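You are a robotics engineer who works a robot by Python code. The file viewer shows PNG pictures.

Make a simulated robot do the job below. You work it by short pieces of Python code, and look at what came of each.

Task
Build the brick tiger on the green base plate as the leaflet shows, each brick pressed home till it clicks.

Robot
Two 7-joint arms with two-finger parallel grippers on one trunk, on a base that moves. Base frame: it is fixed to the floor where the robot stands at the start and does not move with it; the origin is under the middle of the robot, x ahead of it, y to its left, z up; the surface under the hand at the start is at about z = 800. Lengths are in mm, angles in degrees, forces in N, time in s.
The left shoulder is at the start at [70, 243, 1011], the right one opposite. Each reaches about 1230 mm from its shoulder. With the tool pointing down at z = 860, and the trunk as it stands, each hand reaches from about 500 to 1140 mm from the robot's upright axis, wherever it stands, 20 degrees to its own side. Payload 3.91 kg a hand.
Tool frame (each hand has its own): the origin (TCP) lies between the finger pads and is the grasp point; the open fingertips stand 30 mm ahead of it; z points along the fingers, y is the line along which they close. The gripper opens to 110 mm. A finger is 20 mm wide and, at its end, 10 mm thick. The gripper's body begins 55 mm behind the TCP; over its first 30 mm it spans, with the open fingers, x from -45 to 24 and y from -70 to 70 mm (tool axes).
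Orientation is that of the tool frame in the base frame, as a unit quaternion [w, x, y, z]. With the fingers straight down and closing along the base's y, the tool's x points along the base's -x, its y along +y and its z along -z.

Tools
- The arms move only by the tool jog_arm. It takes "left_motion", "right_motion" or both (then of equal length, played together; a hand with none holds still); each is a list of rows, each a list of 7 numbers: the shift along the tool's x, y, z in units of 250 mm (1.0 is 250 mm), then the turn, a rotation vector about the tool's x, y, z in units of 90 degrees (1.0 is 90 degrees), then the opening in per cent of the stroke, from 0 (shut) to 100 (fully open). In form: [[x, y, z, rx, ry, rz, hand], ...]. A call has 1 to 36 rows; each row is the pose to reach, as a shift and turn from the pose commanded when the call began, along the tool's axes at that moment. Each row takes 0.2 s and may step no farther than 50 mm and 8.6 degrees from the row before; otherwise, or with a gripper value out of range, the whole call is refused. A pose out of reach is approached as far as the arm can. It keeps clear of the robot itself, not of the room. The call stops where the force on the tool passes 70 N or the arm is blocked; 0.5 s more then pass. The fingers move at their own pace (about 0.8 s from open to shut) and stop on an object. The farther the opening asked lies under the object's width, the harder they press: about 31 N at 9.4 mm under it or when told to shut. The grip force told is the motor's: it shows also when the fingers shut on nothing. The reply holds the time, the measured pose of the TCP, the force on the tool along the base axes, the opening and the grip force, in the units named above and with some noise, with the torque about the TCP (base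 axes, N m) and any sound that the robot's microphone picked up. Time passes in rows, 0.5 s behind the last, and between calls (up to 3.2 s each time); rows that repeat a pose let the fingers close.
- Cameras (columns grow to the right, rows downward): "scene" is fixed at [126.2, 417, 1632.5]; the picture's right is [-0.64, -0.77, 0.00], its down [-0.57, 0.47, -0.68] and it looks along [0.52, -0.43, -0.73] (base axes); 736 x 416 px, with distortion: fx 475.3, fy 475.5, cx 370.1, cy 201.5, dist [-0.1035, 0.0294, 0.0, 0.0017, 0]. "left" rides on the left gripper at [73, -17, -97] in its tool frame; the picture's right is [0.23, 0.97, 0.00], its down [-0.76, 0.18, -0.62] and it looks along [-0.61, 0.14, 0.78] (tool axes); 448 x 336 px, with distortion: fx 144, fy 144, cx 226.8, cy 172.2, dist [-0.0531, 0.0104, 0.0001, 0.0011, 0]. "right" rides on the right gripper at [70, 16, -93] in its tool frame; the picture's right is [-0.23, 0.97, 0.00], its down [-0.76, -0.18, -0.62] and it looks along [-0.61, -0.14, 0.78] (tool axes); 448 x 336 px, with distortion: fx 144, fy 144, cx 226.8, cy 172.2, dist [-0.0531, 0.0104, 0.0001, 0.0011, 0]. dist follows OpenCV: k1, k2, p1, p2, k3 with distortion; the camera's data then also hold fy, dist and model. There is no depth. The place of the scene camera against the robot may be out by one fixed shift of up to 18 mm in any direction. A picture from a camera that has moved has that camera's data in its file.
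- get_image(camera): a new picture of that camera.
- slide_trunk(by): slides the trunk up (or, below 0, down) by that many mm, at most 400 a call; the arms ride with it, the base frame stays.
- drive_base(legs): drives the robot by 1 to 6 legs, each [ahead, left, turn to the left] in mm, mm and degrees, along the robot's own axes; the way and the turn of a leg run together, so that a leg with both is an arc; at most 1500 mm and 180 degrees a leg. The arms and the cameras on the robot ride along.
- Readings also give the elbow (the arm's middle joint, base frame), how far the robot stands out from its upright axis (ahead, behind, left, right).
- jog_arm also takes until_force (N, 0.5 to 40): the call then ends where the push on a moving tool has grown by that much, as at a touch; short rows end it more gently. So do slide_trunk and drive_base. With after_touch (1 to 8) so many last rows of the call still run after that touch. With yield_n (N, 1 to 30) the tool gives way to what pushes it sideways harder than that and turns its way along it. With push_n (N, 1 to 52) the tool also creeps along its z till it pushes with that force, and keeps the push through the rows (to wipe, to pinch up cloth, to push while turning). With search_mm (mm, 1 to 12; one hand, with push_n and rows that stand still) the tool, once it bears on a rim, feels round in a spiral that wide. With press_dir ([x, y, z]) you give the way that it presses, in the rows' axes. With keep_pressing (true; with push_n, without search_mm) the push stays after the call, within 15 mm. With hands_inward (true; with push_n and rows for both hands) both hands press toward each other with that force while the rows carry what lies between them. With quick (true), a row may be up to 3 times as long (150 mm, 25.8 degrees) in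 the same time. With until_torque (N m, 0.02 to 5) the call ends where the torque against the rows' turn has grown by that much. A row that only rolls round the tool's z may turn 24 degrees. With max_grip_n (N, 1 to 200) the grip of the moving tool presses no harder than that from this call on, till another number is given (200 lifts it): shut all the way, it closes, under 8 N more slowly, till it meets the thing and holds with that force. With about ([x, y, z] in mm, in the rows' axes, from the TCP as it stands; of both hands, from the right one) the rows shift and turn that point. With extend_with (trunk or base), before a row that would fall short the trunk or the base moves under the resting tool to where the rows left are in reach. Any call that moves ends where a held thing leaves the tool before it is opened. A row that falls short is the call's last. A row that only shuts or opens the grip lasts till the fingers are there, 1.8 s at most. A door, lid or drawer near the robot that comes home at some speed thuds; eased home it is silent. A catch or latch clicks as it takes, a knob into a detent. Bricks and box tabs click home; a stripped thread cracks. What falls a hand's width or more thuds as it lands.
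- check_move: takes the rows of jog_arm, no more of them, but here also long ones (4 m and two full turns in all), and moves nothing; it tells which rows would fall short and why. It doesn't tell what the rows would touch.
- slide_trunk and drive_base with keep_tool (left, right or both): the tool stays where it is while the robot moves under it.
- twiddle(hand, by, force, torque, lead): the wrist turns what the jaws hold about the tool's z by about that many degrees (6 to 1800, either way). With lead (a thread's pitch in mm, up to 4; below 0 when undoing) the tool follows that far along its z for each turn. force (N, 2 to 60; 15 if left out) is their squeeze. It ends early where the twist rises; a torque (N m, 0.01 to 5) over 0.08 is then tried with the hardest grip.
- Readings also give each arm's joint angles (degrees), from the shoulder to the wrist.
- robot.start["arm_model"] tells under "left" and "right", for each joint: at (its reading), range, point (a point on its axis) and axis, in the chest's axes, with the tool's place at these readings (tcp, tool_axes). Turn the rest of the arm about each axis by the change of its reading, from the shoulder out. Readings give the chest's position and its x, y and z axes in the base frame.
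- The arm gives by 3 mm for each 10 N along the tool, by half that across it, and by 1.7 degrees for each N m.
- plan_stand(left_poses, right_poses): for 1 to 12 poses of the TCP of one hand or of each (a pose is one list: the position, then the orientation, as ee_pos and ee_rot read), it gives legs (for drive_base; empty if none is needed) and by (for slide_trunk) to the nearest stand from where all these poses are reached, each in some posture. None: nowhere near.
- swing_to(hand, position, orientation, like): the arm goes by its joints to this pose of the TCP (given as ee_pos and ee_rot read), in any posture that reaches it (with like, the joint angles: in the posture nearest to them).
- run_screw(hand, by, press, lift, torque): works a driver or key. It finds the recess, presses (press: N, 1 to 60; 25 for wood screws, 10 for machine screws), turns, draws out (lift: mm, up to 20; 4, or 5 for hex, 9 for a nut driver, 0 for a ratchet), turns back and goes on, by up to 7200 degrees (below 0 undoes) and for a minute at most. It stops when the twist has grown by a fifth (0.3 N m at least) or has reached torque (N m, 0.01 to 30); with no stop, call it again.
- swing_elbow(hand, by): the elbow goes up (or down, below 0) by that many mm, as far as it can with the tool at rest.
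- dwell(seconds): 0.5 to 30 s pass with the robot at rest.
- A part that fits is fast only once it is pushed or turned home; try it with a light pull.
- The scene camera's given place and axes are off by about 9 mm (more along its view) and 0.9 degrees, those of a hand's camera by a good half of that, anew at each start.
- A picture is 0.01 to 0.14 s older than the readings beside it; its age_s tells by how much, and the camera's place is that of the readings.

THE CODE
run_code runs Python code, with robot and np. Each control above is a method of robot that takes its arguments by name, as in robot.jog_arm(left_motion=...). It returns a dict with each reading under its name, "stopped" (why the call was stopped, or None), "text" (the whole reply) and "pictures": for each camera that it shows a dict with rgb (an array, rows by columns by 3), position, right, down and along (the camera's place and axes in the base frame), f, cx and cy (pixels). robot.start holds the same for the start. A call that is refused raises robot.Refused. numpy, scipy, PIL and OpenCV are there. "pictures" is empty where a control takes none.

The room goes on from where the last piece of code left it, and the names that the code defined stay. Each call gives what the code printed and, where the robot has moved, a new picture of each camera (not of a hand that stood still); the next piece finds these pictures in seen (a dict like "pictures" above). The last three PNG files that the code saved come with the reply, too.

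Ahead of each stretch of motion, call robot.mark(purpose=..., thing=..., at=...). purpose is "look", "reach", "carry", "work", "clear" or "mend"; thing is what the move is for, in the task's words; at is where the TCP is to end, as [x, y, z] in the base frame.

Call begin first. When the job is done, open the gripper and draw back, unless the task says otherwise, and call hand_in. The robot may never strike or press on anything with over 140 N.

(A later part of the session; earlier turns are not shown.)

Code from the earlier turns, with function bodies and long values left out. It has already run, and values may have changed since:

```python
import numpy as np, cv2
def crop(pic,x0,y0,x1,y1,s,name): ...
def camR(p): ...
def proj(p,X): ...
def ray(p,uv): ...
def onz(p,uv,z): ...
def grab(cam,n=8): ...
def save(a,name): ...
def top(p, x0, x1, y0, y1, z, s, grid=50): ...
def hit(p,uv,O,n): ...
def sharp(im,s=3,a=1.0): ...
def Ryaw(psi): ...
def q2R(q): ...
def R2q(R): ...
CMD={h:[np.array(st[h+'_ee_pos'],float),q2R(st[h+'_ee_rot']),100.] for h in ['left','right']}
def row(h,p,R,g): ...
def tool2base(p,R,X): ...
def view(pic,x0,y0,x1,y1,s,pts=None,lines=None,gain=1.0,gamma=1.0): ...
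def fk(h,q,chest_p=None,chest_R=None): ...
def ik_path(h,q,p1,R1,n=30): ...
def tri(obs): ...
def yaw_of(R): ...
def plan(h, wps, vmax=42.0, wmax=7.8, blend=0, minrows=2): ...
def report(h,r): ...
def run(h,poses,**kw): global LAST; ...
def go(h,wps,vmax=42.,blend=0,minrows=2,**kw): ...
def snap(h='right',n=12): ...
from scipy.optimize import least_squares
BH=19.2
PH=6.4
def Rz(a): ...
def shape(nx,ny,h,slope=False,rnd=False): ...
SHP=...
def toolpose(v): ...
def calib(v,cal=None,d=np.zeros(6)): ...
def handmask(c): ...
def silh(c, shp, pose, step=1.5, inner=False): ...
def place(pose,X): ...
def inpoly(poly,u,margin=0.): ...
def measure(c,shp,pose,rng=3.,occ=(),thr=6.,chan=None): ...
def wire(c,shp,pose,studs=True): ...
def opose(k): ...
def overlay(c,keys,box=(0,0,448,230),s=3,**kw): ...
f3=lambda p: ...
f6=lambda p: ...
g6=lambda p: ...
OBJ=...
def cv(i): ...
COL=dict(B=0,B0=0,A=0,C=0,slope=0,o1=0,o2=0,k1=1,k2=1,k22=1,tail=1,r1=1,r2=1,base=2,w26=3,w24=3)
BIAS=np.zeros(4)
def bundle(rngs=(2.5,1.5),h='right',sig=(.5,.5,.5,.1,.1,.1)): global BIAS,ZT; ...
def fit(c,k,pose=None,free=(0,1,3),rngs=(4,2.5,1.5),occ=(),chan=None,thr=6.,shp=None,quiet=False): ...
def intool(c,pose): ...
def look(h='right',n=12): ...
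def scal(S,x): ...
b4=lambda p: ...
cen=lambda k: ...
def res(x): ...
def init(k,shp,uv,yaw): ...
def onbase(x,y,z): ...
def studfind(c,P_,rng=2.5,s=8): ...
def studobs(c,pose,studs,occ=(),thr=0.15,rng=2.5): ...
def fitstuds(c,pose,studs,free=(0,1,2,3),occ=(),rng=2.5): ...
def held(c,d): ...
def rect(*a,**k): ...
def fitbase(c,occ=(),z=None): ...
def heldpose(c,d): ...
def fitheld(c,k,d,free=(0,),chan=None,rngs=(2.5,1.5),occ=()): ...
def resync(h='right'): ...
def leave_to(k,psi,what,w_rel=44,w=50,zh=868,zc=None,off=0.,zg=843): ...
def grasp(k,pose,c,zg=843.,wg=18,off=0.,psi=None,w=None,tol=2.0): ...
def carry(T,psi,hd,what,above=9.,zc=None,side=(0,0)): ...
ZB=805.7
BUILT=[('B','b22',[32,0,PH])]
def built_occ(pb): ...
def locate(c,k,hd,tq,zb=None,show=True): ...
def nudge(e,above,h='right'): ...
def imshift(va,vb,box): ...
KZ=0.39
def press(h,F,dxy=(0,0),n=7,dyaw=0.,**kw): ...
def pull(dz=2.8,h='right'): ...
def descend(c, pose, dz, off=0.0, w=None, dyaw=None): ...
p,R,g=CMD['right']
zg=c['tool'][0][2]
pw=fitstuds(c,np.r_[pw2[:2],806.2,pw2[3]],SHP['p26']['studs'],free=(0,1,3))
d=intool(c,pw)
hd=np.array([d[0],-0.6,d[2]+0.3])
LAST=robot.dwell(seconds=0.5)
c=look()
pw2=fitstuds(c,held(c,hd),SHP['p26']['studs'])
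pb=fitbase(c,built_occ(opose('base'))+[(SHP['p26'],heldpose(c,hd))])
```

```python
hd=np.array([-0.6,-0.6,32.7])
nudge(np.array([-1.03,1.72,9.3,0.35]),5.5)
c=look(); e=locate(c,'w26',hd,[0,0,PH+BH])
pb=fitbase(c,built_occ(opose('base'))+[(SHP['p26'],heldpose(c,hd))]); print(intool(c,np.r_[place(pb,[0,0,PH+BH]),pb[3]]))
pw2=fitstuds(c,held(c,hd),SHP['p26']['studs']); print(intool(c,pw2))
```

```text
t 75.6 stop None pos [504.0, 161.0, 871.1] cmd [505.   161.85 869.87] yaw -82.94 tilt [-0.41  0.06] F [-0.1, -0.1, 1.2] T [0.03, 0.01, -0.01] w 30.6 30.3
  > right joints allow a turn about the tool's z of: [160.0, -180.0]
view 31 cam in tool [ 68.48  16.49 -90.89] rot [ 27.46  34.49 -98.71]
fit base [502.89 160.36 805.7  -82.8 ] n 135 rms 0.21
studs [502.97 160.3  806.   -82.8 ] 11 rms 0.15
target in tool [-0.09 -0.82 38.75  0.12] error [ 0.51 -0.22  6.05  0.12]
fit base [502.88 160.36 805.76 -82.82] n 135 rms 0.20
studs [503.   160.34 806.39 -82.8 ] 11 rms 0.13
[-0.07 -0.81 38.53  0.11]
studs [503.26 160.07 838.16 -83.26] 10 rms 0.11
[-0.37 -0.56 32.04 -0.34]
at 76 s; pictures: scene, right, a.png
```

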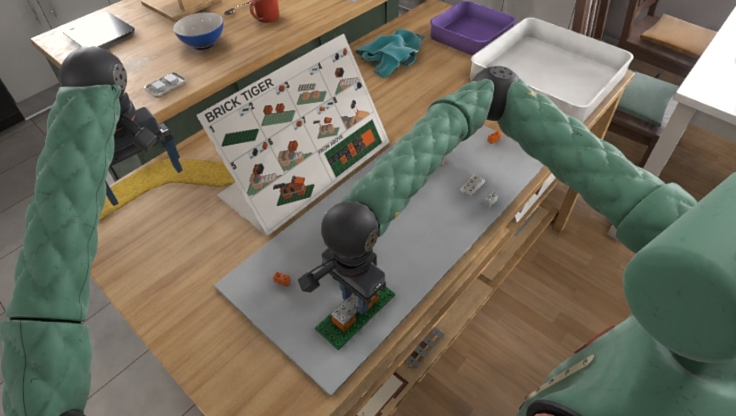

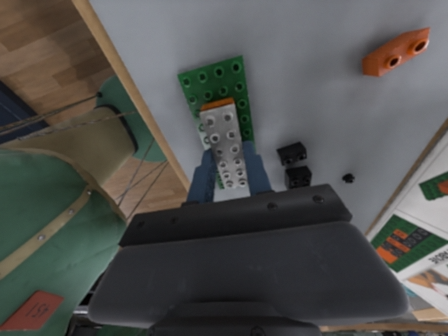

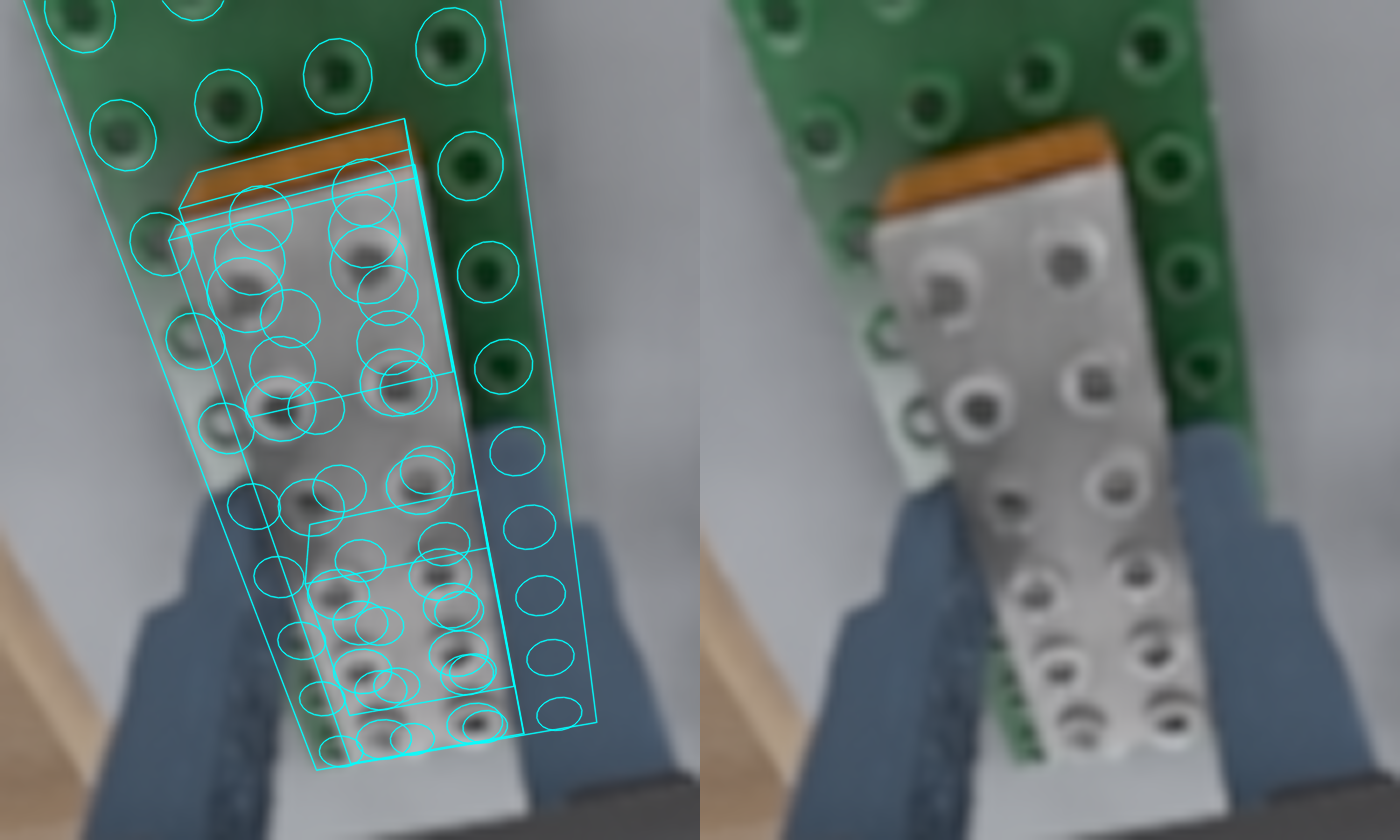

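```python
robot.mark(purpose='work',thing='white 2x6 plate',at=[504,161,864.5])
def seat(e,F=7,n=5,k=0.8):
    d=CMD['right'][1]@np.array([e[0],e[1],0])*k
    return press('right',F,d[:2],n=n,dyaw=e[3] if abs(e[3])>0.25 else 0)
r=seat([0.4,-0.25,0,0.3])
c=look(); e=locate(c,'w26',hd,[0,0,PH+BH])
pb=fitbase(c,built_occ(opose('base'))+[(SHP['p26'],heldpose(c,hd))]); print(intool(c,np.r_[place(pb,[0,0,PH+BH]),pb[3]]))
pw2=fitstuds(c,held(c,hd),SHP['p26']['studs']); print(intool(c,pw2))
```

```text
t 76.7 stop None pos [505.0, 161.2, 868.5] cmd [504.76 162.14 869.87] yaw -82.46 tilt [-0.1   0.24] F [-2.2, -1.8, 7.9] T [0.14, 0.07, 0.02] w 30.6 30.9
  > right joints allow a turn about the tool's z of: [160.0, -180.0]
view 32 cam in tool [ 69.31  15.07 -92.82] rot [ 27.42  34.5  -98.68]
fit base [503.76 160.15 805.7  -82.55] n 130 rms 0.17
studs [504.06 160.19 806.   -82.33] 11 rms 0.16
target in tool [-0.95 -0.38 37.1  -0.03] error [-0.35  0.22  4.4  -0.03]
fit base [503.76 160.14 805.47 -82.53] n 131 rms 0.19
studs [504.04 160.21 806.05 -82.34] 11 rms 0.15
[-0.95 -0.39 37.19 -0.02]
studs [503.57 160.38 836.06 -82.75] 10 rms 0.10
[-0.67 -0.7  32.49 -0.34]
at 77 s; pictures: scene, a.png
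```

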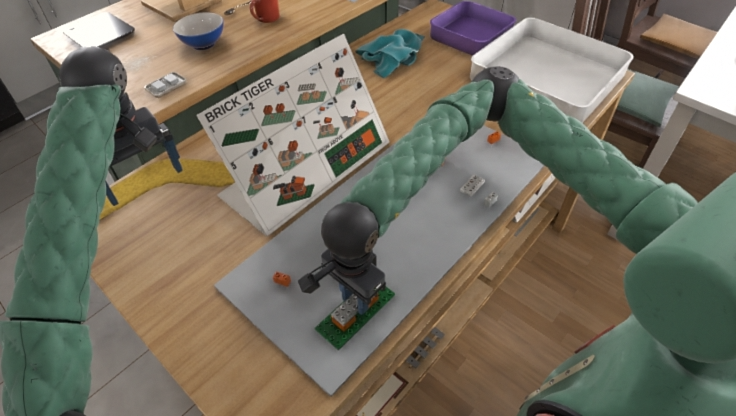

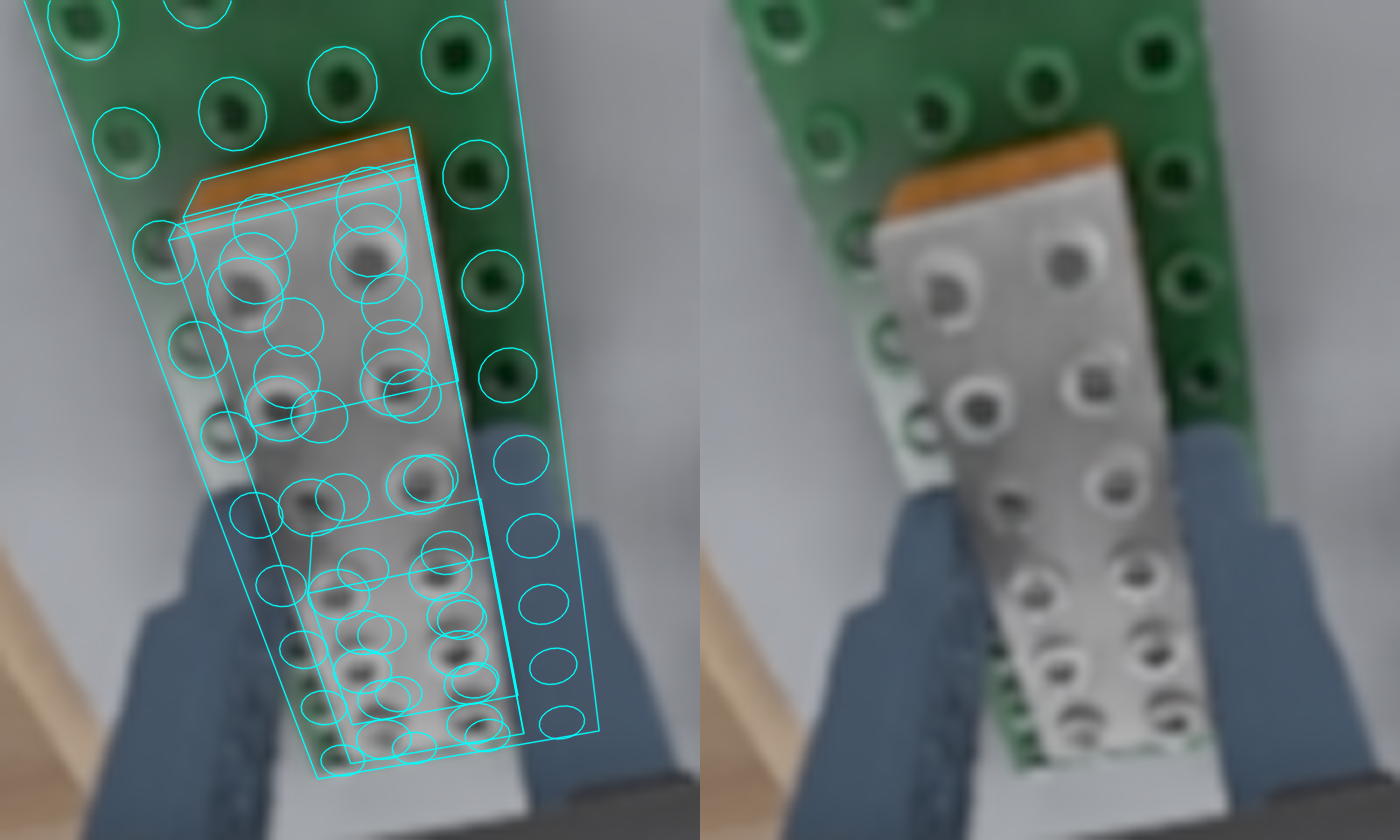

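```python
r=press('right',40,n=2,search_mm=1.5)
c=look(); e=locate(c,'w26',hd,[0,0,PH+BH])
pb=fitbase(c,built_occ(opose('base'))+[(SHP['p26'],heldpose(c,hd))]); print(intool(c,np.r_[place(pb,[0,0,PH+BH]),pb[3]]))
pw2=fitstuds(c,held(c,hd),SHP['p26']['studs']); print(intool(c,pw2), r.get('right_mean force'))
```

```text
t 93.4 stop None pos [505.0, 160.1, 867.1] cmd [504.76 162.14 865.42] yaw -82.62 tilt [0.15 0.17] F [0.8, 2.2, 8.5] T [-0.11, 0.02, 0.18] w 30.6 30.5
  > right joints allow a turn about the tool's z of: [160.0, -180.0]
  > the right tool went since the first touch: [0.0, -1.8, -0.9]
view 33 cam in tool [ 70.05  15.67 -93.37] rot [ 27.3   34.54 -98.8 ]
fit base [504.1  159.54 805.7  -82.74] n 130 rms 0.20
studs [504.23 159.65 806.   -82.71] 11 rms 0.16
target in tool [-0.85 -0.41 35.95 -0.06] error [-0.25  0.19  3.25 -0.06]
fit base [504.13 159.54 805.08 -82.72] n 128 rms 0.18
studs [504.25 159.55 805.4  -82.67] 11 rms 0.12
[-0.91 -0.4  36.57 -0.02]
studs [503.8  159.94 835.23 -82.89] 10 rms 0.13
[-0.44 -0.72 32.17 -0.22] [0.04, -0.05, 7.84]
at 93 s; pictures: scene, a.png
```

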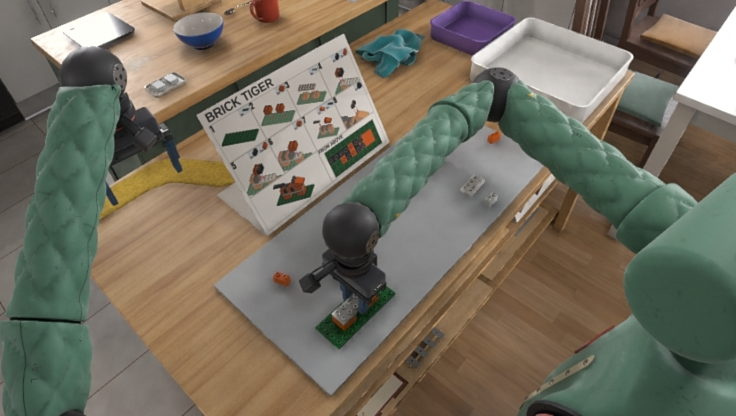

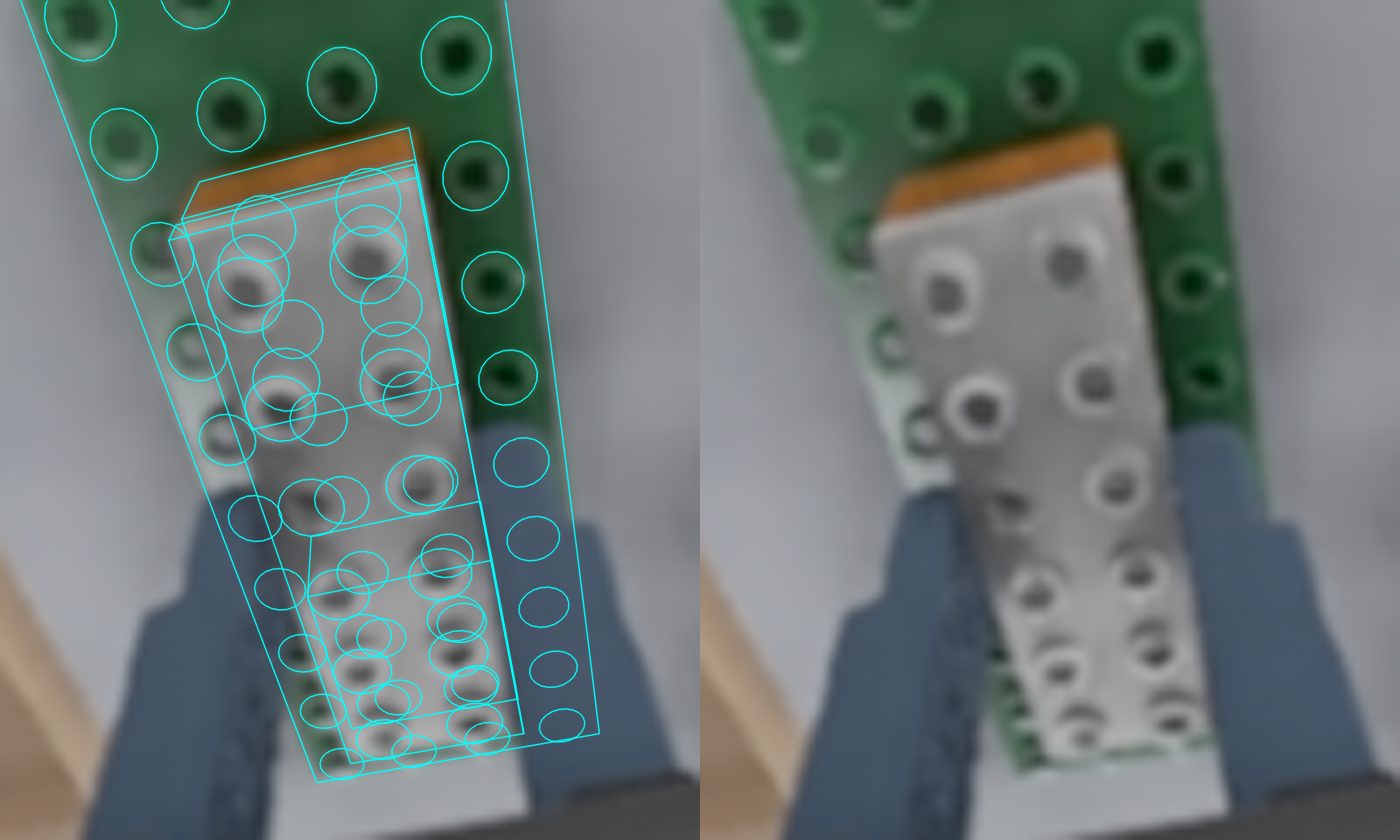

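```python
r=press('right',45,n=8)
c=look(); e=locate(c,'w26',hd,[0,0,PH+BH])
pb=fitbase(c,built_occ(opose('base'))+[(SHP['p26'],heldpose(c,hd))]); print(intool(c,np.r_[place(pb,[0,0,PH+BH]),pb[3]]))
pw2=fitstuds(c,held(c,hd),SHP['p26']['studs']); print(intool(c,pw2), r.get('right_mean force'))
```

```text
t 95.2 stop None pos [505.0, 160.3, 861.0] cmd [504.76 162.14 863.78] yaw -82.46 tilt [0.15 0.17] F [0.2, 1.1, 41.0] T [-0.02, 0.01, -0.07] w 31.6 30.6
  > right joints allow a turn about the tool's z of: [160.0, -180.0]
  > heard: click, click
view 34 cam in tool [ 69.23  15.56 -90.67] rot [ 27.42  34.41 -98.76]
fit base [504.18 159.32 805.7  -82.65] n 141 rms 0.26
studs [504.21 159.57 806.   -82.64] 13 rms 0.20
target in tool [-0.74 -0.51 28.5  -0.2 ] error [-0.14  0.09 -4.2  -0.2 ]
fit base [504.18 159.3  804.42 -82.64] n 135 rms 0.17
studs [504.25 159.45 805.35 -82.61] 13 rms 0.16
[-0.81 -0.5  29.46 -0.18]
studs [503.96 159.73 831.37 -82.74] 10 rms 0.19
[-0.42 -0.7  28.58 -0.3 ] [0.39, 0.26, 34.84]
at 95 s; pictures: scene, right, a.png
```

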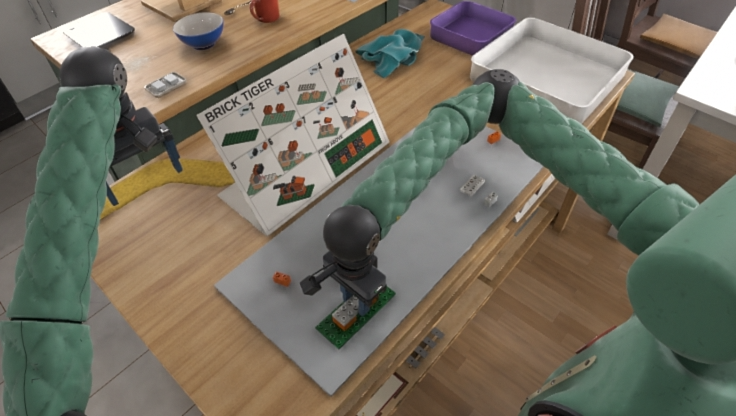

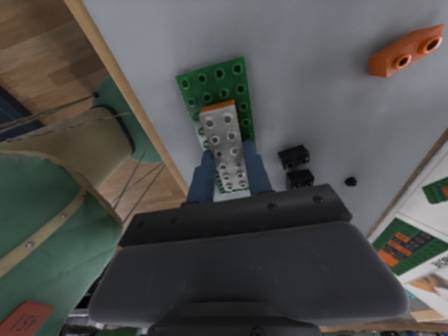

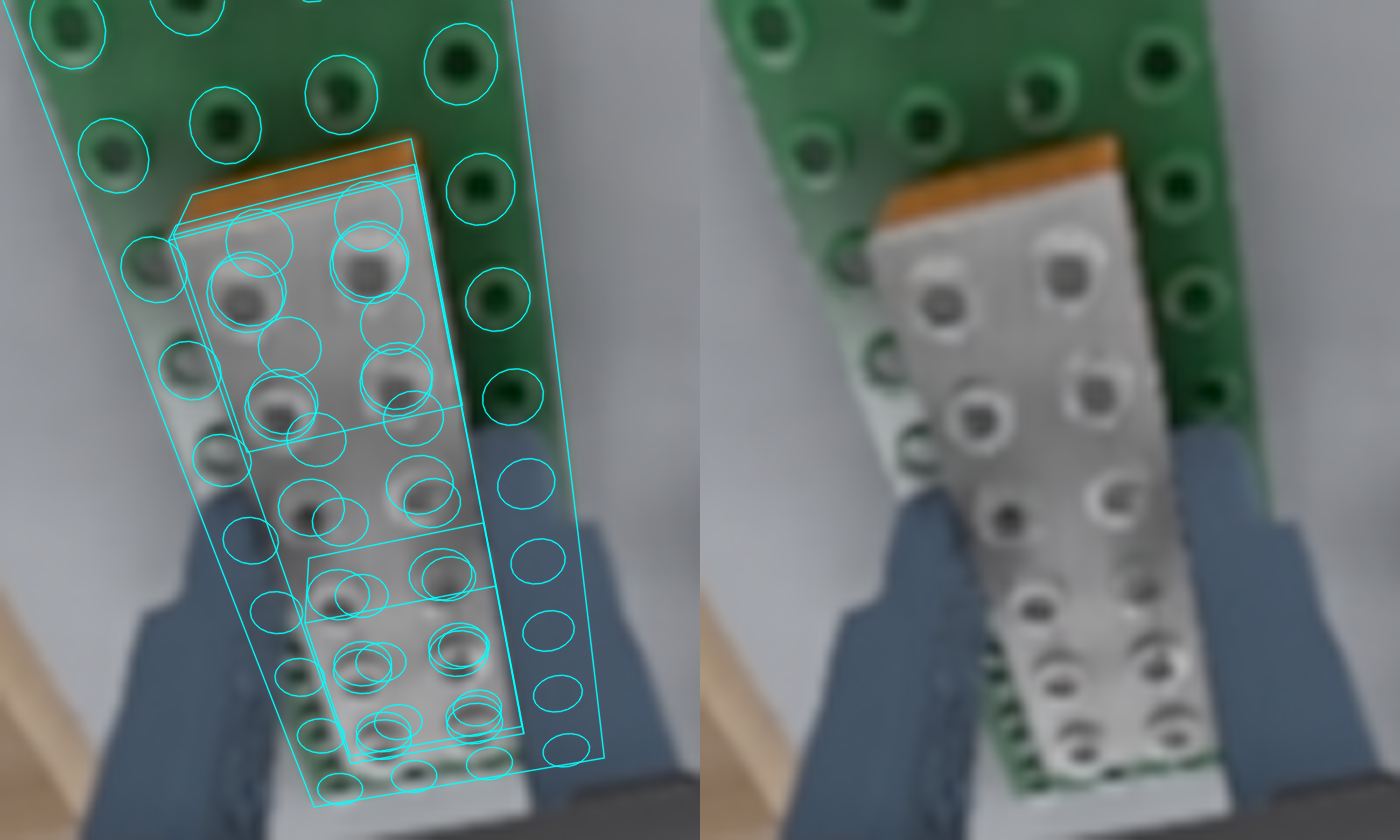

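```python
def basefree(c,k=None,hd=None):
    occ=built_occ(opose('base'))+([(SHP[OBJ[k][0]],heldpose(c,hd))] if k else [])
    return fitbase(c,occ)
def greenshift(c0,c1):
    # shift of the base plate's image and of the rest of the table
    q=np.array(opose('base')); q[2]=ZB
    m=np.zeros((336,448),np.uint8); cv2.fillConvexPoly(m,cv2.convexHull(np.round(proj(c0,place(q,SHP['base']['V']))).astype(np.int32)),1)
    hm=cv2.dilate(handmask(c0),np.ones((3,3),np.uint8)); hm[130:,205:255]=1
    out=[]
    for mm in (cv2.dilate(m,np.ones((3,3),np.uint8))*(1-hm),(1-cv2.dilate(m,np.ones((25,25),np.uint8)))*(1-hm)*(np.arange(448)[None]>250)*(np.arange(336)[:,None]<190)):
        a,b=[cv2.cvtColor(c['rgb'].astype(np.float32),cv2.COLOR_RGB2GRAY) for c in (c0,c1)]
        try: cc,W=cv2.findTransformECC(a,b,np.eye(2,3,dtype=np.float32),cv2.MOTION_TRANSLATION,(3,100,1e-6),mm.astype(np.uint8),3); out.append(W[:,2])
        except Exception as ex: out.append(np.array([np.nan]*2))
    print('shift of base plate',out[0],'of table',out[1]); return out
def pulltest(c0,dz=2.8):
    global ZSEAT
    ZSEAT=c0['tool'][0][2]
    r=pull(dz); c=look()
    if c['tool'][0][2]-ZSEAT<1.6:
        p,R,g=CMD['right']; up=dz-(c['tool'][0][2]-ZSEAT)+KZ*max(0,r['right_force'][2])
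        r=run('right',[(p+[0,0,up],R,g)]); c=look()
    CMD['right'][0][2]=c['tool'][0][2]
    print('lifted',c['tool'][0][2]-ZSEAT); greenshift(c0,c); return c
c0=c; c=pulltest(c0)
```

```text
t 96.4 stop None pos [503.3, 160.3, 863.7] cmd [504.76 162.14 863.8 ] yaw -82.46 tilt [0.08 0.09] F [-0.5, 0.4, -0.8] T [0.01, -0.01, 0.0] w 30.8 31.3
  > right joints allow a turn about the tool's z of: [160.0, -180.0]
view 35 cam in tool [ 68.12  17.62 -92.68] rot [ 27.5   34.58 -98.52]
lifted 3.7835562628592925
shift of base plate [-0.01 -0.  ] of table [-1.28 -1.37]
at 96 s; pictures: scene, right
```

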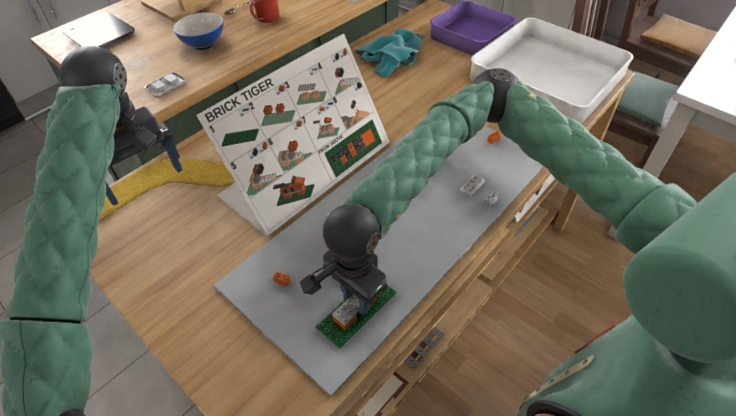

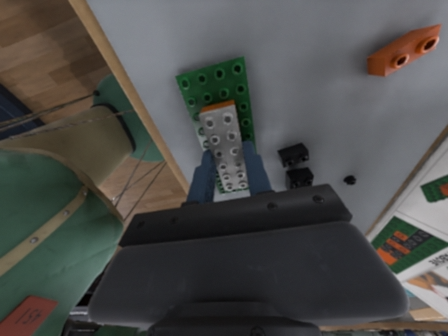

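```python
def setdown():
    p,R,g=CMD['right']; return run('right',[(np.r_[p[:2],ZSEAT-0.2],R,g)])
def fitall(c,k=None,hd=None,sz=0.5,quiet=False):
    q=np.array(opose('base')); q[2]=ZB
    hocc=[(SHP[OBJ[k][0]],heldpose(c,hd))] if k else []
    if k: hocc.append((SHP[OBJ[k][0]],heldpose(c,np.array(hd)-[0,0,3])))
    for it,rng in enumerate((5,3,1.5,1.5)):
        bo=built_occ(q)
        X,u,n=measure(c,SHP['base'],q,rng,bo+hocc,chan=(-0.9,0.1,-0.4) if it<2 else None)
        XS=np.zeros((0,3));US=np.zeros((0,2))
        if it>=2:
            XS,US=studobs(c,q+[0,0,.5,0],SHP['base']['studs'],bo+hocc,rng=1.5)
            for j,(kk,s_,tq) in enumerate(BUILT):
                if COL[kk]==1: continue
                top_=tq[2]+SHP[s_]['h']
                oc=[bo[i] for i,(k2,s2,t2) in enumerate(BUILT) if t2[2]+SHP[s2]['h']>top_+1]+hocc
                a,b=studobs(c,q+[0,0,.5,0],SHP[s_]['studs']+tq,oc,rng=1.5); XS=np.vstack([XS,a]);US=np.vstack([US,b])
        def res(x): return np.r_[(((proj(c,place(x,X))-u)*n).sum(1)+BIAS[2])*0.6,(proj(c,place(x,XS+[0,0,.5]))-US).ravel(),(x[2]-ZB)/sz*0.3]
        s=least_squares(res,q,loss='soft_l1',f_scale=0.3); q=s.x
    if not quiet: print('base',q,'edges',len(X),'studs',len(XS),'rms %.2f'%np.sqrt(np.mean(s.fun**2)))
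    OBJ['base'][1]=[q[0],q[1],0,q[3]]
    return q
def locate(c,k,hd,tq,show=True,dpsi=0.):
    pb=fitall(c,k,hd)
    t=intool(c,np.r_[place(pb,tq),pb[3]+dpsi]); e=t-np.r_[hd,0]; print('target in tool',t,'error',e)
    if show:
        L=wire(c,SHP['base'],pb,False)
        for sh,po in built_occ(pb)[2:]: L+=wire(c,sh,po,False)
        L+=wire(c,SHP[OBJ[k][0]],heldpose(c,hd))
        save(np.hstack([view(c,175,80,275,200,7,lines=L,gamma=0.7),view(c,175,80,275,200,7,gamma=0.7)]),'a.png')
    return e
BUILT.append(('w26','p26',[0,0,PH+BH])); ZB=805.5
setdown(); c=look(); fitall(c)
OBJ['o1'][1]=[655.3,232.2,0,-61.3]
r=leave_to('o1',-61.3,'orange 1x2 brick (first stripe)',zh=866,zg=844)
c=look(); po=fit(c,'o1',np.r_[655.3,232.2,805.8,-61.3]); print(intool(c,po))
save(view(c,170,90,290,190,8,lines=wire(c,SHP['b12'],po)),'a.png')
```

```text
t 97.0 stop None pos [504.8, 159.7, 861.6] cmd [504.76 162.14 859.75] yaw -82.30 tilt [0.06 0.25] F [-0.8, 0.4, 1.6] T [0.16, -0.02, 0.03] w 30.8 31.3
  > right joints allow a turn about the tool's z of: [160.0, -180.0]
view 36 cam in tool [ 69.02  14.18 -91.59] rot [ 27.4   34.64 -98.77]
base [502.99 158.45 805.71 -82.58] edges 137 studs 21 rms 0.14
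t 97.8 stop None pos [504.8, 160.8, 859.6] cmd [504.76 162.14 859.75] yaw -82.30 tilt [0.15 0.17] F [1.2, 0.1, -0.1] T [0.0, 0.01, 0.03] w 43.7 0.1
  > right joints allow a turn about the tool's z of: [160.0, -180.0]
t 99.8 stop None pos [654.8, 230.5, 865.9] cmd [655.3 232.2 866. ] yaw -61.75 tilt [0.06 0.1 ] F [-0.1, 0.7, -0.6] T [-0.01, -0.01, -0.04] w 50.8 0.1
  > right joints allow a turn about the tool's z of: [200.0, -140.0]
view 37 cam in tool [ 70.36  16.23 -92.2 ] rot [ 27.43  34.51 -98.62]
fit o1 [654.19 233.1  805.8  -60.08] n 55 rms 0.24
[ 2.09  0.8  59.86  1.59]
at 100 s; pictures: scene, right, a.png
```

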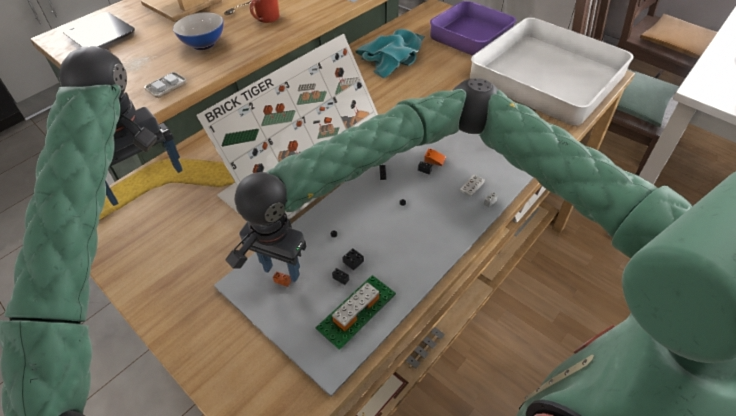

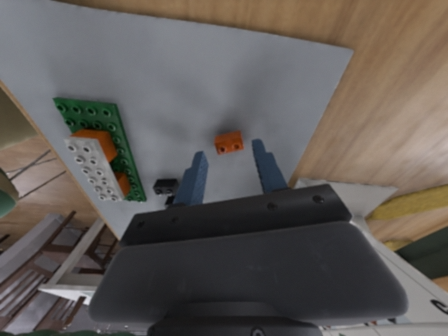

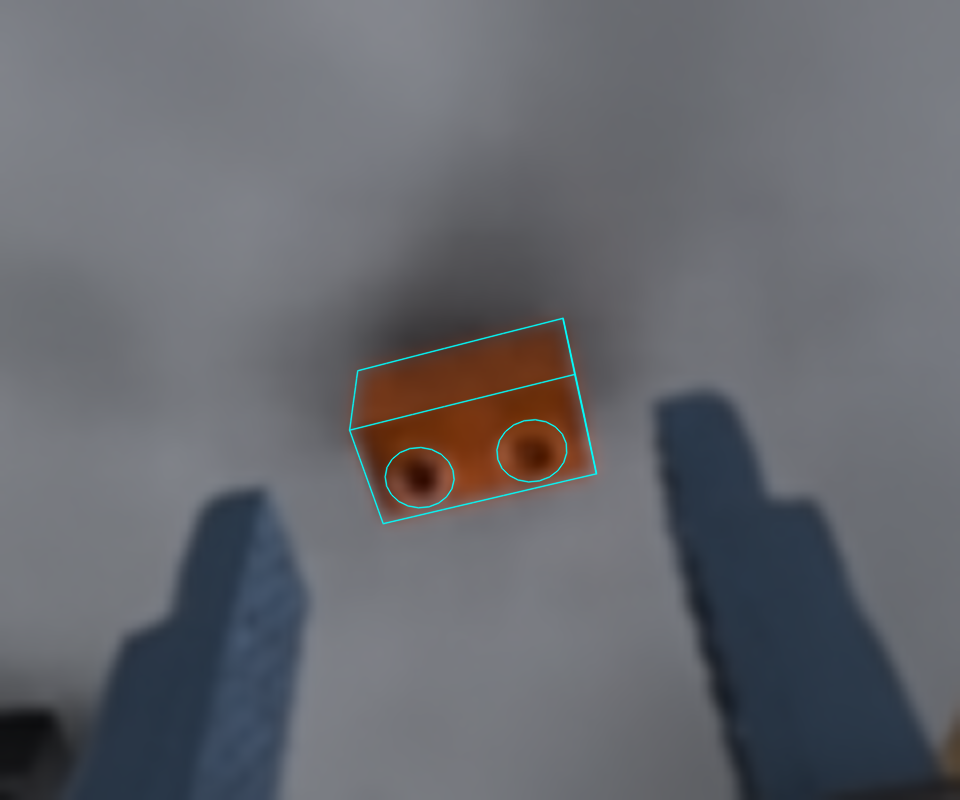

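```python
ZG=805.4
def pick(k,c,pose,zg=844.,off=0.,w=46,wg=18,dyaw=None):
    descend(c,pose,c['tool'][0][2]-zg,off=off,w=w,dyaw=dyaw)
    c=look(); pb=fit(c,k,np.r_[pose[:2],ZG,pose[3]]); d=intool(c,pb); print('in tool',d); z1=c['tool'][0][2]
    if abs(d[0]-off)>2.0 or abs(d[1])>3:
        save(view(c,170,90,290,190,8,lines=wire(c,SHP[OBJ[k][0]],pb)),'a.png'); raise Exception('not in place')
    p,R,g=CMD['right']; run('right',[(p,R,wg/1.1)])
    c=look(); depth=(c['tool'][0][2]*2+z1+zg)/4-ZG
    hd=fitheld(c,k,[d[0],-0.6,depth])
    save(view(c,170,90,290,190,8,lines=wire(c,SHP[OBJ[k][0]],heldpose(c,hd)),gamma=0.7),'b.png')
    return c,hd
def tgt(tq): return place(np.r_[opose('base')[:2],ZB,opose('base')[3]],tq)
c,hd=pick('o1',c,po,dyaw=0.8)
tq=[-40,0,2*PH+BH]
r=carry(tgt(tq),OBJ['base'][1][3],hd,'orange 1x2 brick (first stripe)',above=9)
c=look(); hd2=fitheld(c,'o1',hd); e=locate(c,'o1',hd,tq)
```

```text
t 101.1 stop None pos [655.4, 233.9, 844.5] cmd [655.57 234.83 844.35] yaw -60.67 tilt [-0.06 -0.1 ] F [-0.5, 0.4, 0.0] T [-0.02, 0.01, -0.02] w 47.6 0.2
  > right joints allow a turn about the tool's z of: [200.0, -140.0]
view 38 cam in tool [ 67.82  15.75 -93.3 ] rot [ 27.36  34.43 -98.79]
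fit o1 [654.93 231.82 805.4  -61.28] n 59 rms 0.24
in tool [-0.8  -0.92 39.36 -0.6 ]
t 102.0 stop None pos [655.9, 232.7, 844.4] cmd [655.57 234.83 844.35] yaw -60.67 tilt [-0.06 -0.1 ] F [-0.2, 0.5, 0.2] T [0.0, -0.01, 0.02] w 30.3 31.3
  > right joints allow a turn about the tool's z of: [200.0, -140.0]
view 39 cam in tool [ 70.35  16.14 -93.2 ] rot [ 27.26  34.39 -98.78]
held o1 [-0.98 -0.6  39.08] 26 rms 0.12 front/back 0.03 0.07
t 104.0 stop None pos [499.2, 197.3, 885.0] cmd [498.3  199.17 885.58] yaw -82.46 tilt [0. 0.] F [0.5, -0.3, -0.3] T [0.02, -0.02, 0.02] w 30.3 31.2
  > right joints allow a turn about the tool's z of: [160.0, -180.0]
view 40 cam in tool [ 70.58  17.01 -93.4 ] rot [ 27.61  34.66 -98.81]
held o1 [-1.09 -0.6  39.08] 25 rms 0.44 front/back 0.01 0.18
base [504.1  159.12 806.54 -82.59] edges 86 studs 12 rms 0.22
target in tool [ 1.17 -0.24 46.89 -0.08] error [ 2.15  0.36  7.81 -0.08]
at 104 s; pictures: scene, right, b.png, a.png
```

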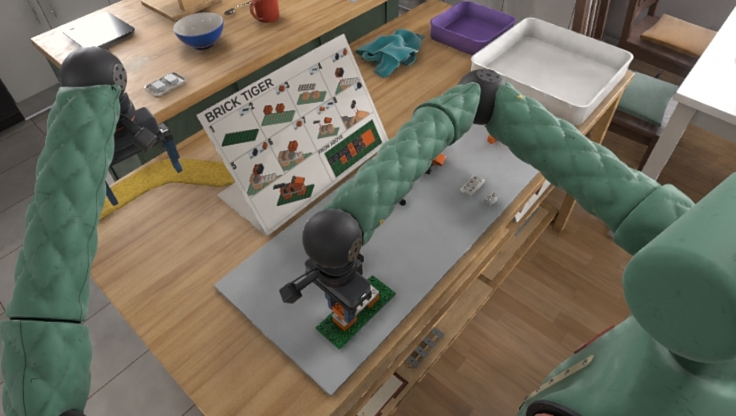

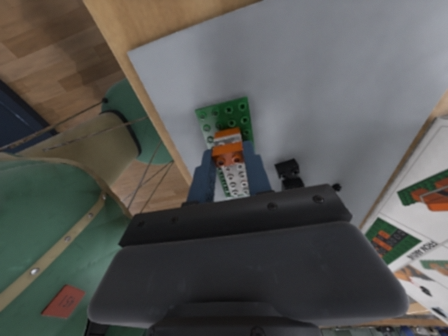

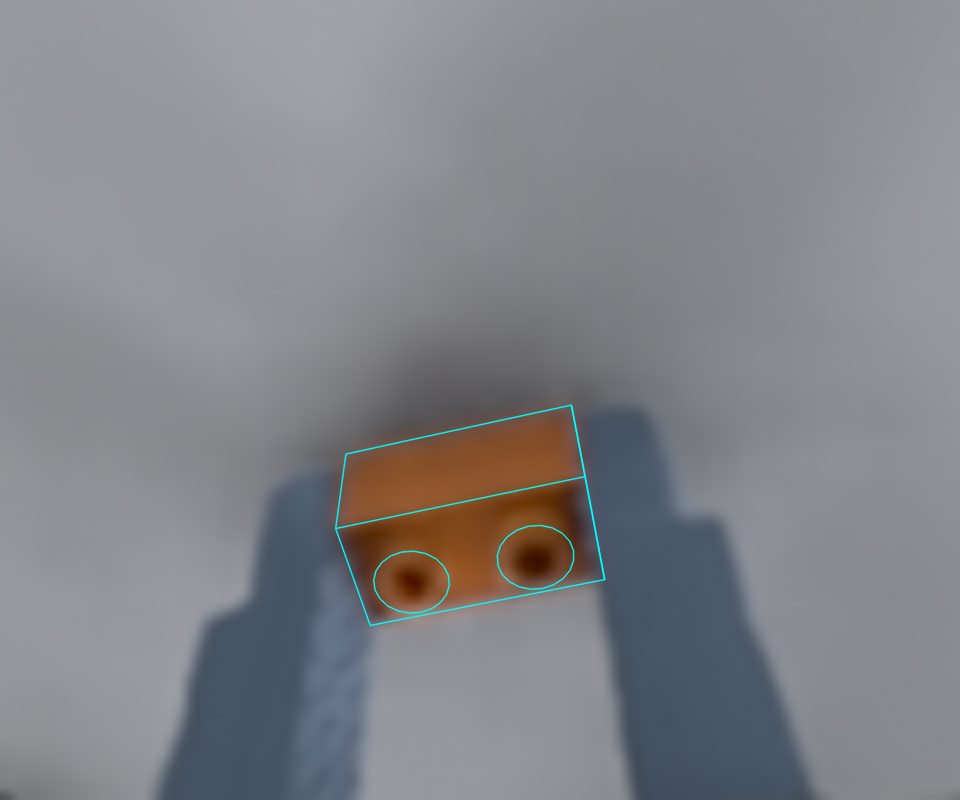

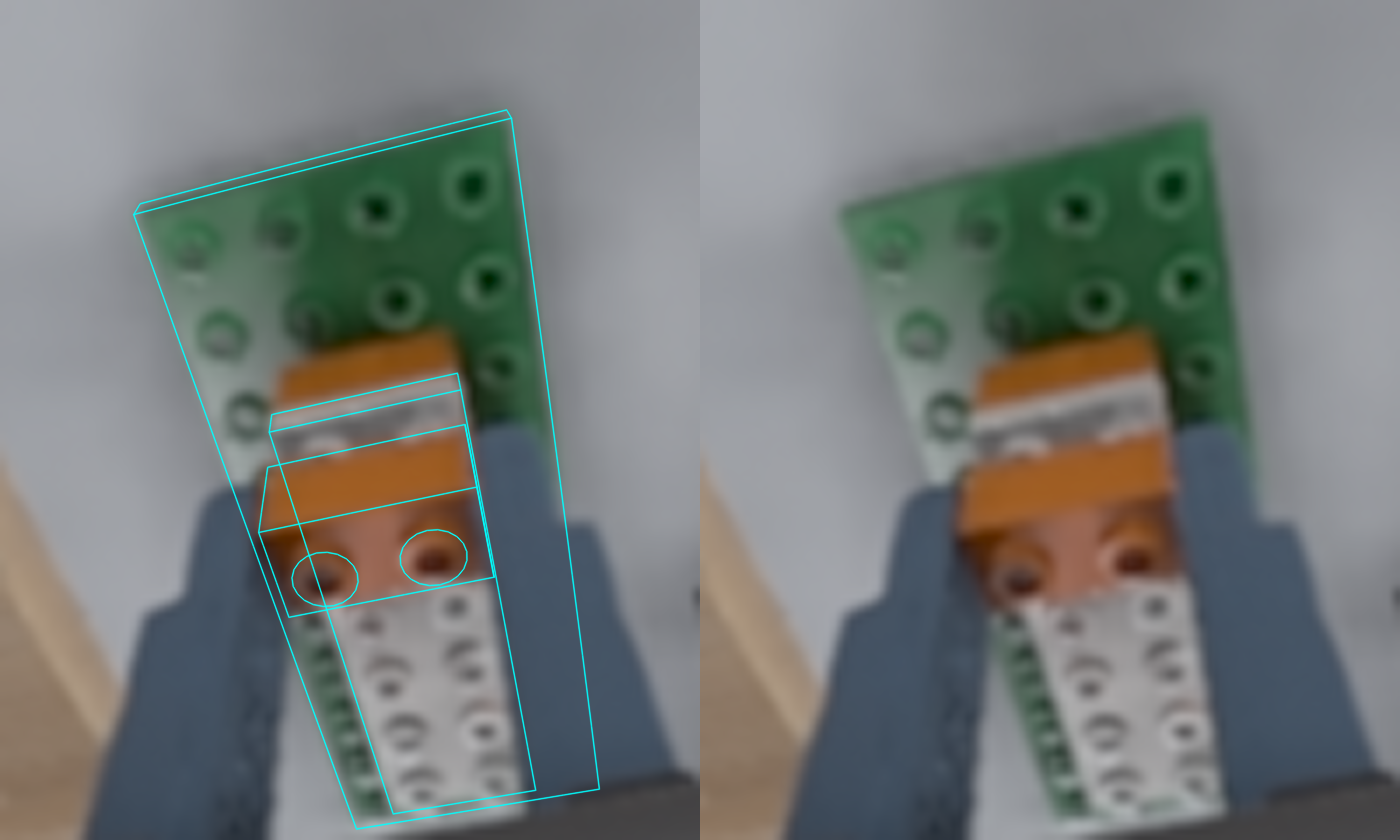

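```python
nudge(np.array([1.8,0.3,8.2,0]),5.6)
c=look(); e=locate(c,'o1',hd,tq)
if np.hypot(e[0],e[1])<1.2:
    robot.mark(purpose='work',thing='orange 1x2 brick (first stripe)',at=[float(x) for x in tgt(tq)+[0,0,hd[2]]])
    r=seat(e,F=22,n=6,k=0.7)
    c=look(); hd2=fitheld(c,'o1',hd); e=locate(c,'o1',hd,tq)
```

```text
t 104.6 stop None pos [499.1, 200.9, 882.5] cmd [498.36 200.99 882.98] yaw -82.46 tilt [0.16 0.01] F [-0.2, -0.4, -0.5] T [0.01, 0.0, 0.02] w 30.3 30.7
  > right joints allow a turn about the tool's z of: [160.0, -180.0]
view 41 cam in tool [ 68.39  13.86 -93.57] rot [ 27.48  34.72 -98.71]
base [503.29 159.06 806.17 -82.71] edges 86 studs 11 rms 0.23
target in tool [-1.32  0.24 44.84 -0.23] error [-0.33  0.84  5.76 -0.23]
t 105.9 stop None pos [498.0, 199.5, 876.0] cmd [498.98 200.84 882.98] yaw -82.46 tilt [0.16 0.01] F [-2.4, -2.0, 23.1] T [-0.12, 0.1, -0.03] w 30.3 30.7
  > right joints allow a turn about the tool's z of: [160.0, -180.0]
  > heard: click
view 42 cam in tool [ 71.    15.51 -92.27] rot [ 27.43  34.63 -98.71]
held o1 [-1.2  -0.6  39.08] 25 rms 0.32 front/back 0.10 0.33
base [502.27 159.78 805.69 -82.51] edges 83 studs 12 rms 0.21
target in tool [-0.61 -0.4  38.13 -0.04] error [ 0.37  0.2  -0.95 -0.04]
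at 106 s; pictures: scene, right, a.png
```

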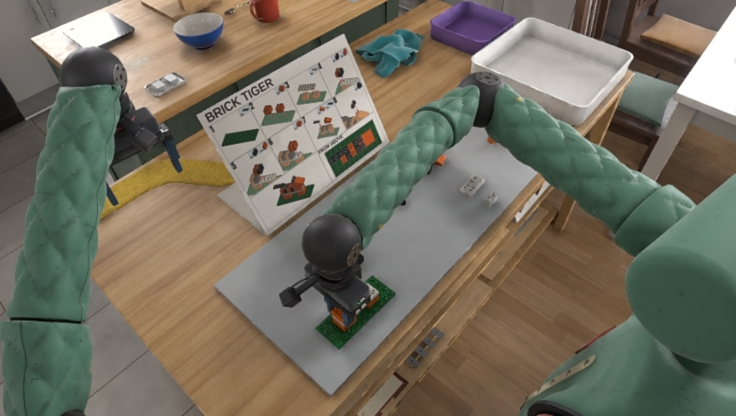

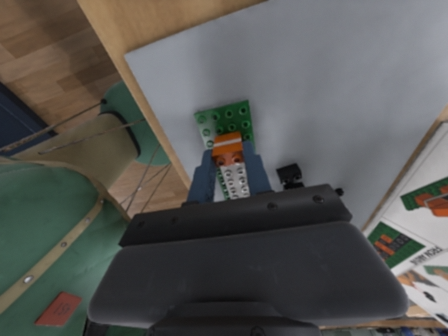

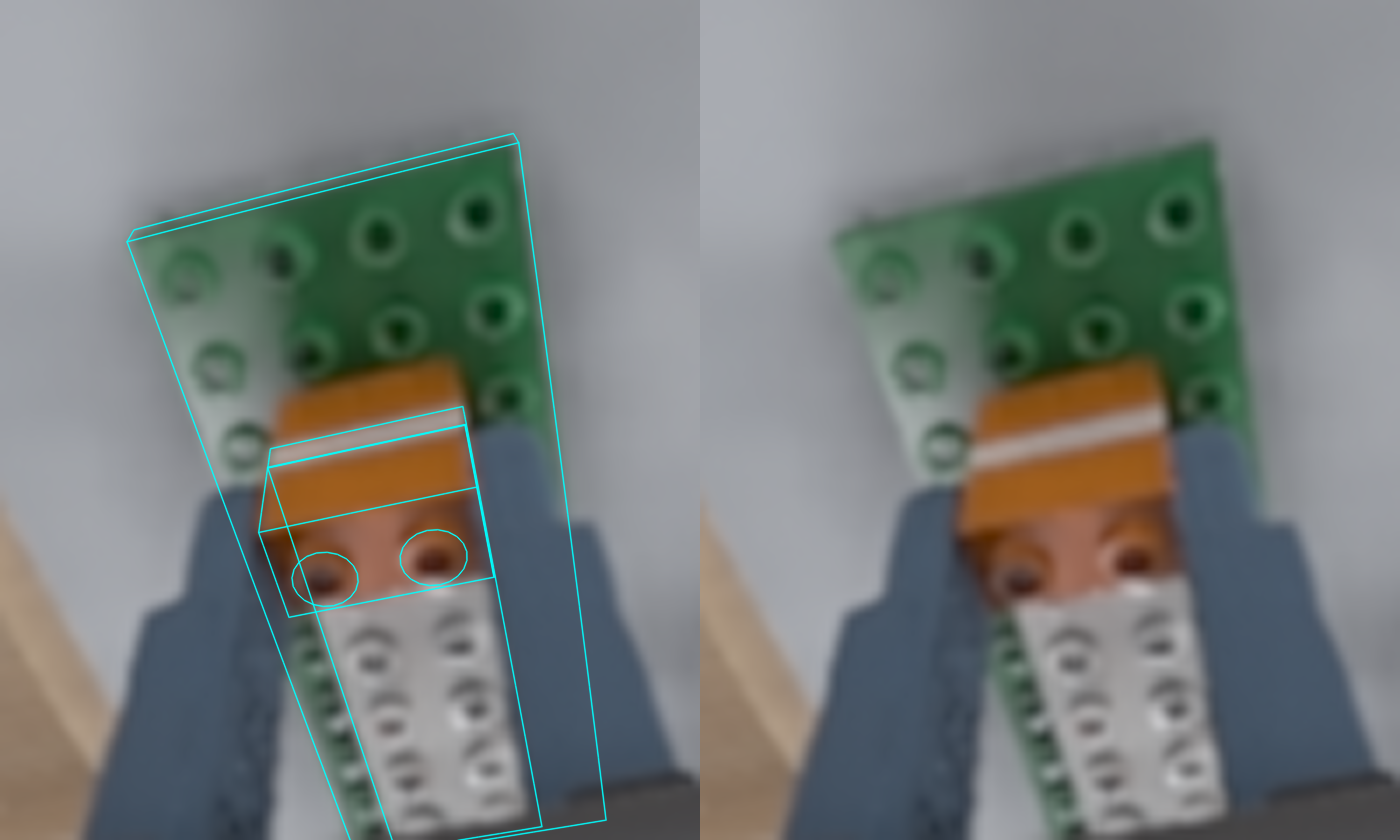

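```python
c0=c; c=pulltest(c0,dz=2.2)
```

```text
t 107.1 stop None pos [500.5, 199.1, 880.7] cmd [498.98 200.84 878.2 ] yaw -82.46 tilt [0.16 0.01] F [0.2, -0.4, -0.8] T [0.07, 0.01, -0.01] w 30.3 30.5
  > right joints allow a turn about the tool's z of: [160.0, -180.0]
view 43 cam in tool [ 70.92  13.79 -91.77] rot [ 27.41  34.66 -98.72]
lifted 4.452058802629722
shift of base plate [0.05 0.03] of table [-1.32 -1.8 ]
at 107 s; pictures: scene, right
```

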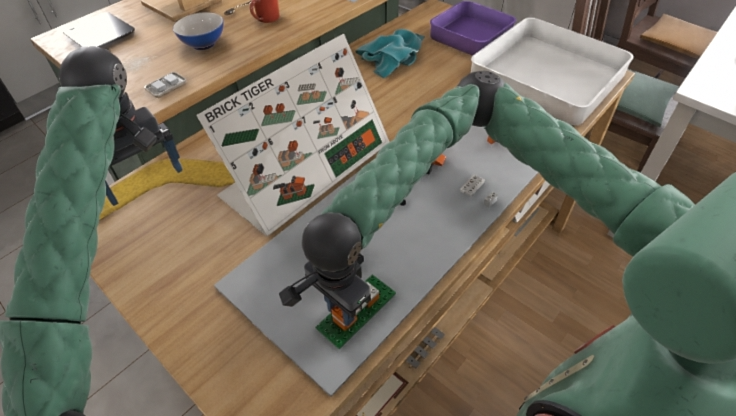

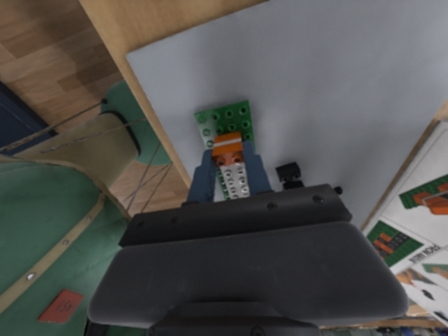

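```python
KZ=0.31
BUILT.append(('o1','b12',tq))
setdown(); c=look(); fitall(c)
r=leave_to('k1',-73.5,'black 1x2 brick (second stripe)',zh=868,zg=844,off=3.5,w=46,zc=912)
c=look(); po=fit(c,'k1',np.r_[582.4,136.7,805.6,-73.5]); print(intool(c,po)); fitall(c)
save(view(c,100,40,300,200,6,lines=wire(c,SHP['b12'],po)),'a.png')
```

```text
t 107.7 stop None pos [500.3, 199.8, 875.8] cmd [498.98 200.84 875.62] yaw -82.46 tilt [0.16 0.01] F [0.1, 0.3, 3.2] T [0.01, 0.04, 0.03] w 30.3 31.5
  > right joints allow a turn about the tool's z of: [160.0, -180.0]
view 44 cam in tool [ 70.8   14.68 -91.77] rot [ 27.41  34.68 -98.76]
base [504.11 160.   805.47 -82.53] edges 84 studs 14 rms 0.25
t 108.5 stop None pos [498.4, 199.3, 875.1] cmd [498.98 200.84 875.62] yaw -82.46 tilt [0. 0.] F [-0.1, -0.1, 0.1] T [0.0, -0.01, -0.02] w 44.6 0.0
  > right joints allow a turn about the tool's z of: [160.0, -180.0]
t 110.2 stop None pos [583.1, 131.6, 866.7] cmd [583.39 133.34 868.  ] yaw -73.74 tilt [0.05 0.25] F [0.0, 0.9, 0.6] T [0.01, -0.02, -0.01] w 44.6 0.1
  > right joints allow a turn about the tool's z of: [180.0, -160.0]
view 45 cam in tool [ 70.3   15.79 -92.49] rot [ 27.4   34.52 -98.87]
fit k1 [582.11 136.52 805.6  -73.41] n 57 rms 0.11
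[ 4.31  0.76 61.01  0.41]
base [504.28 158.35 805.11 -82.36] edges 150 studs 28 rms 0.24
at 110 s; pictures: scene, right, a.png
```

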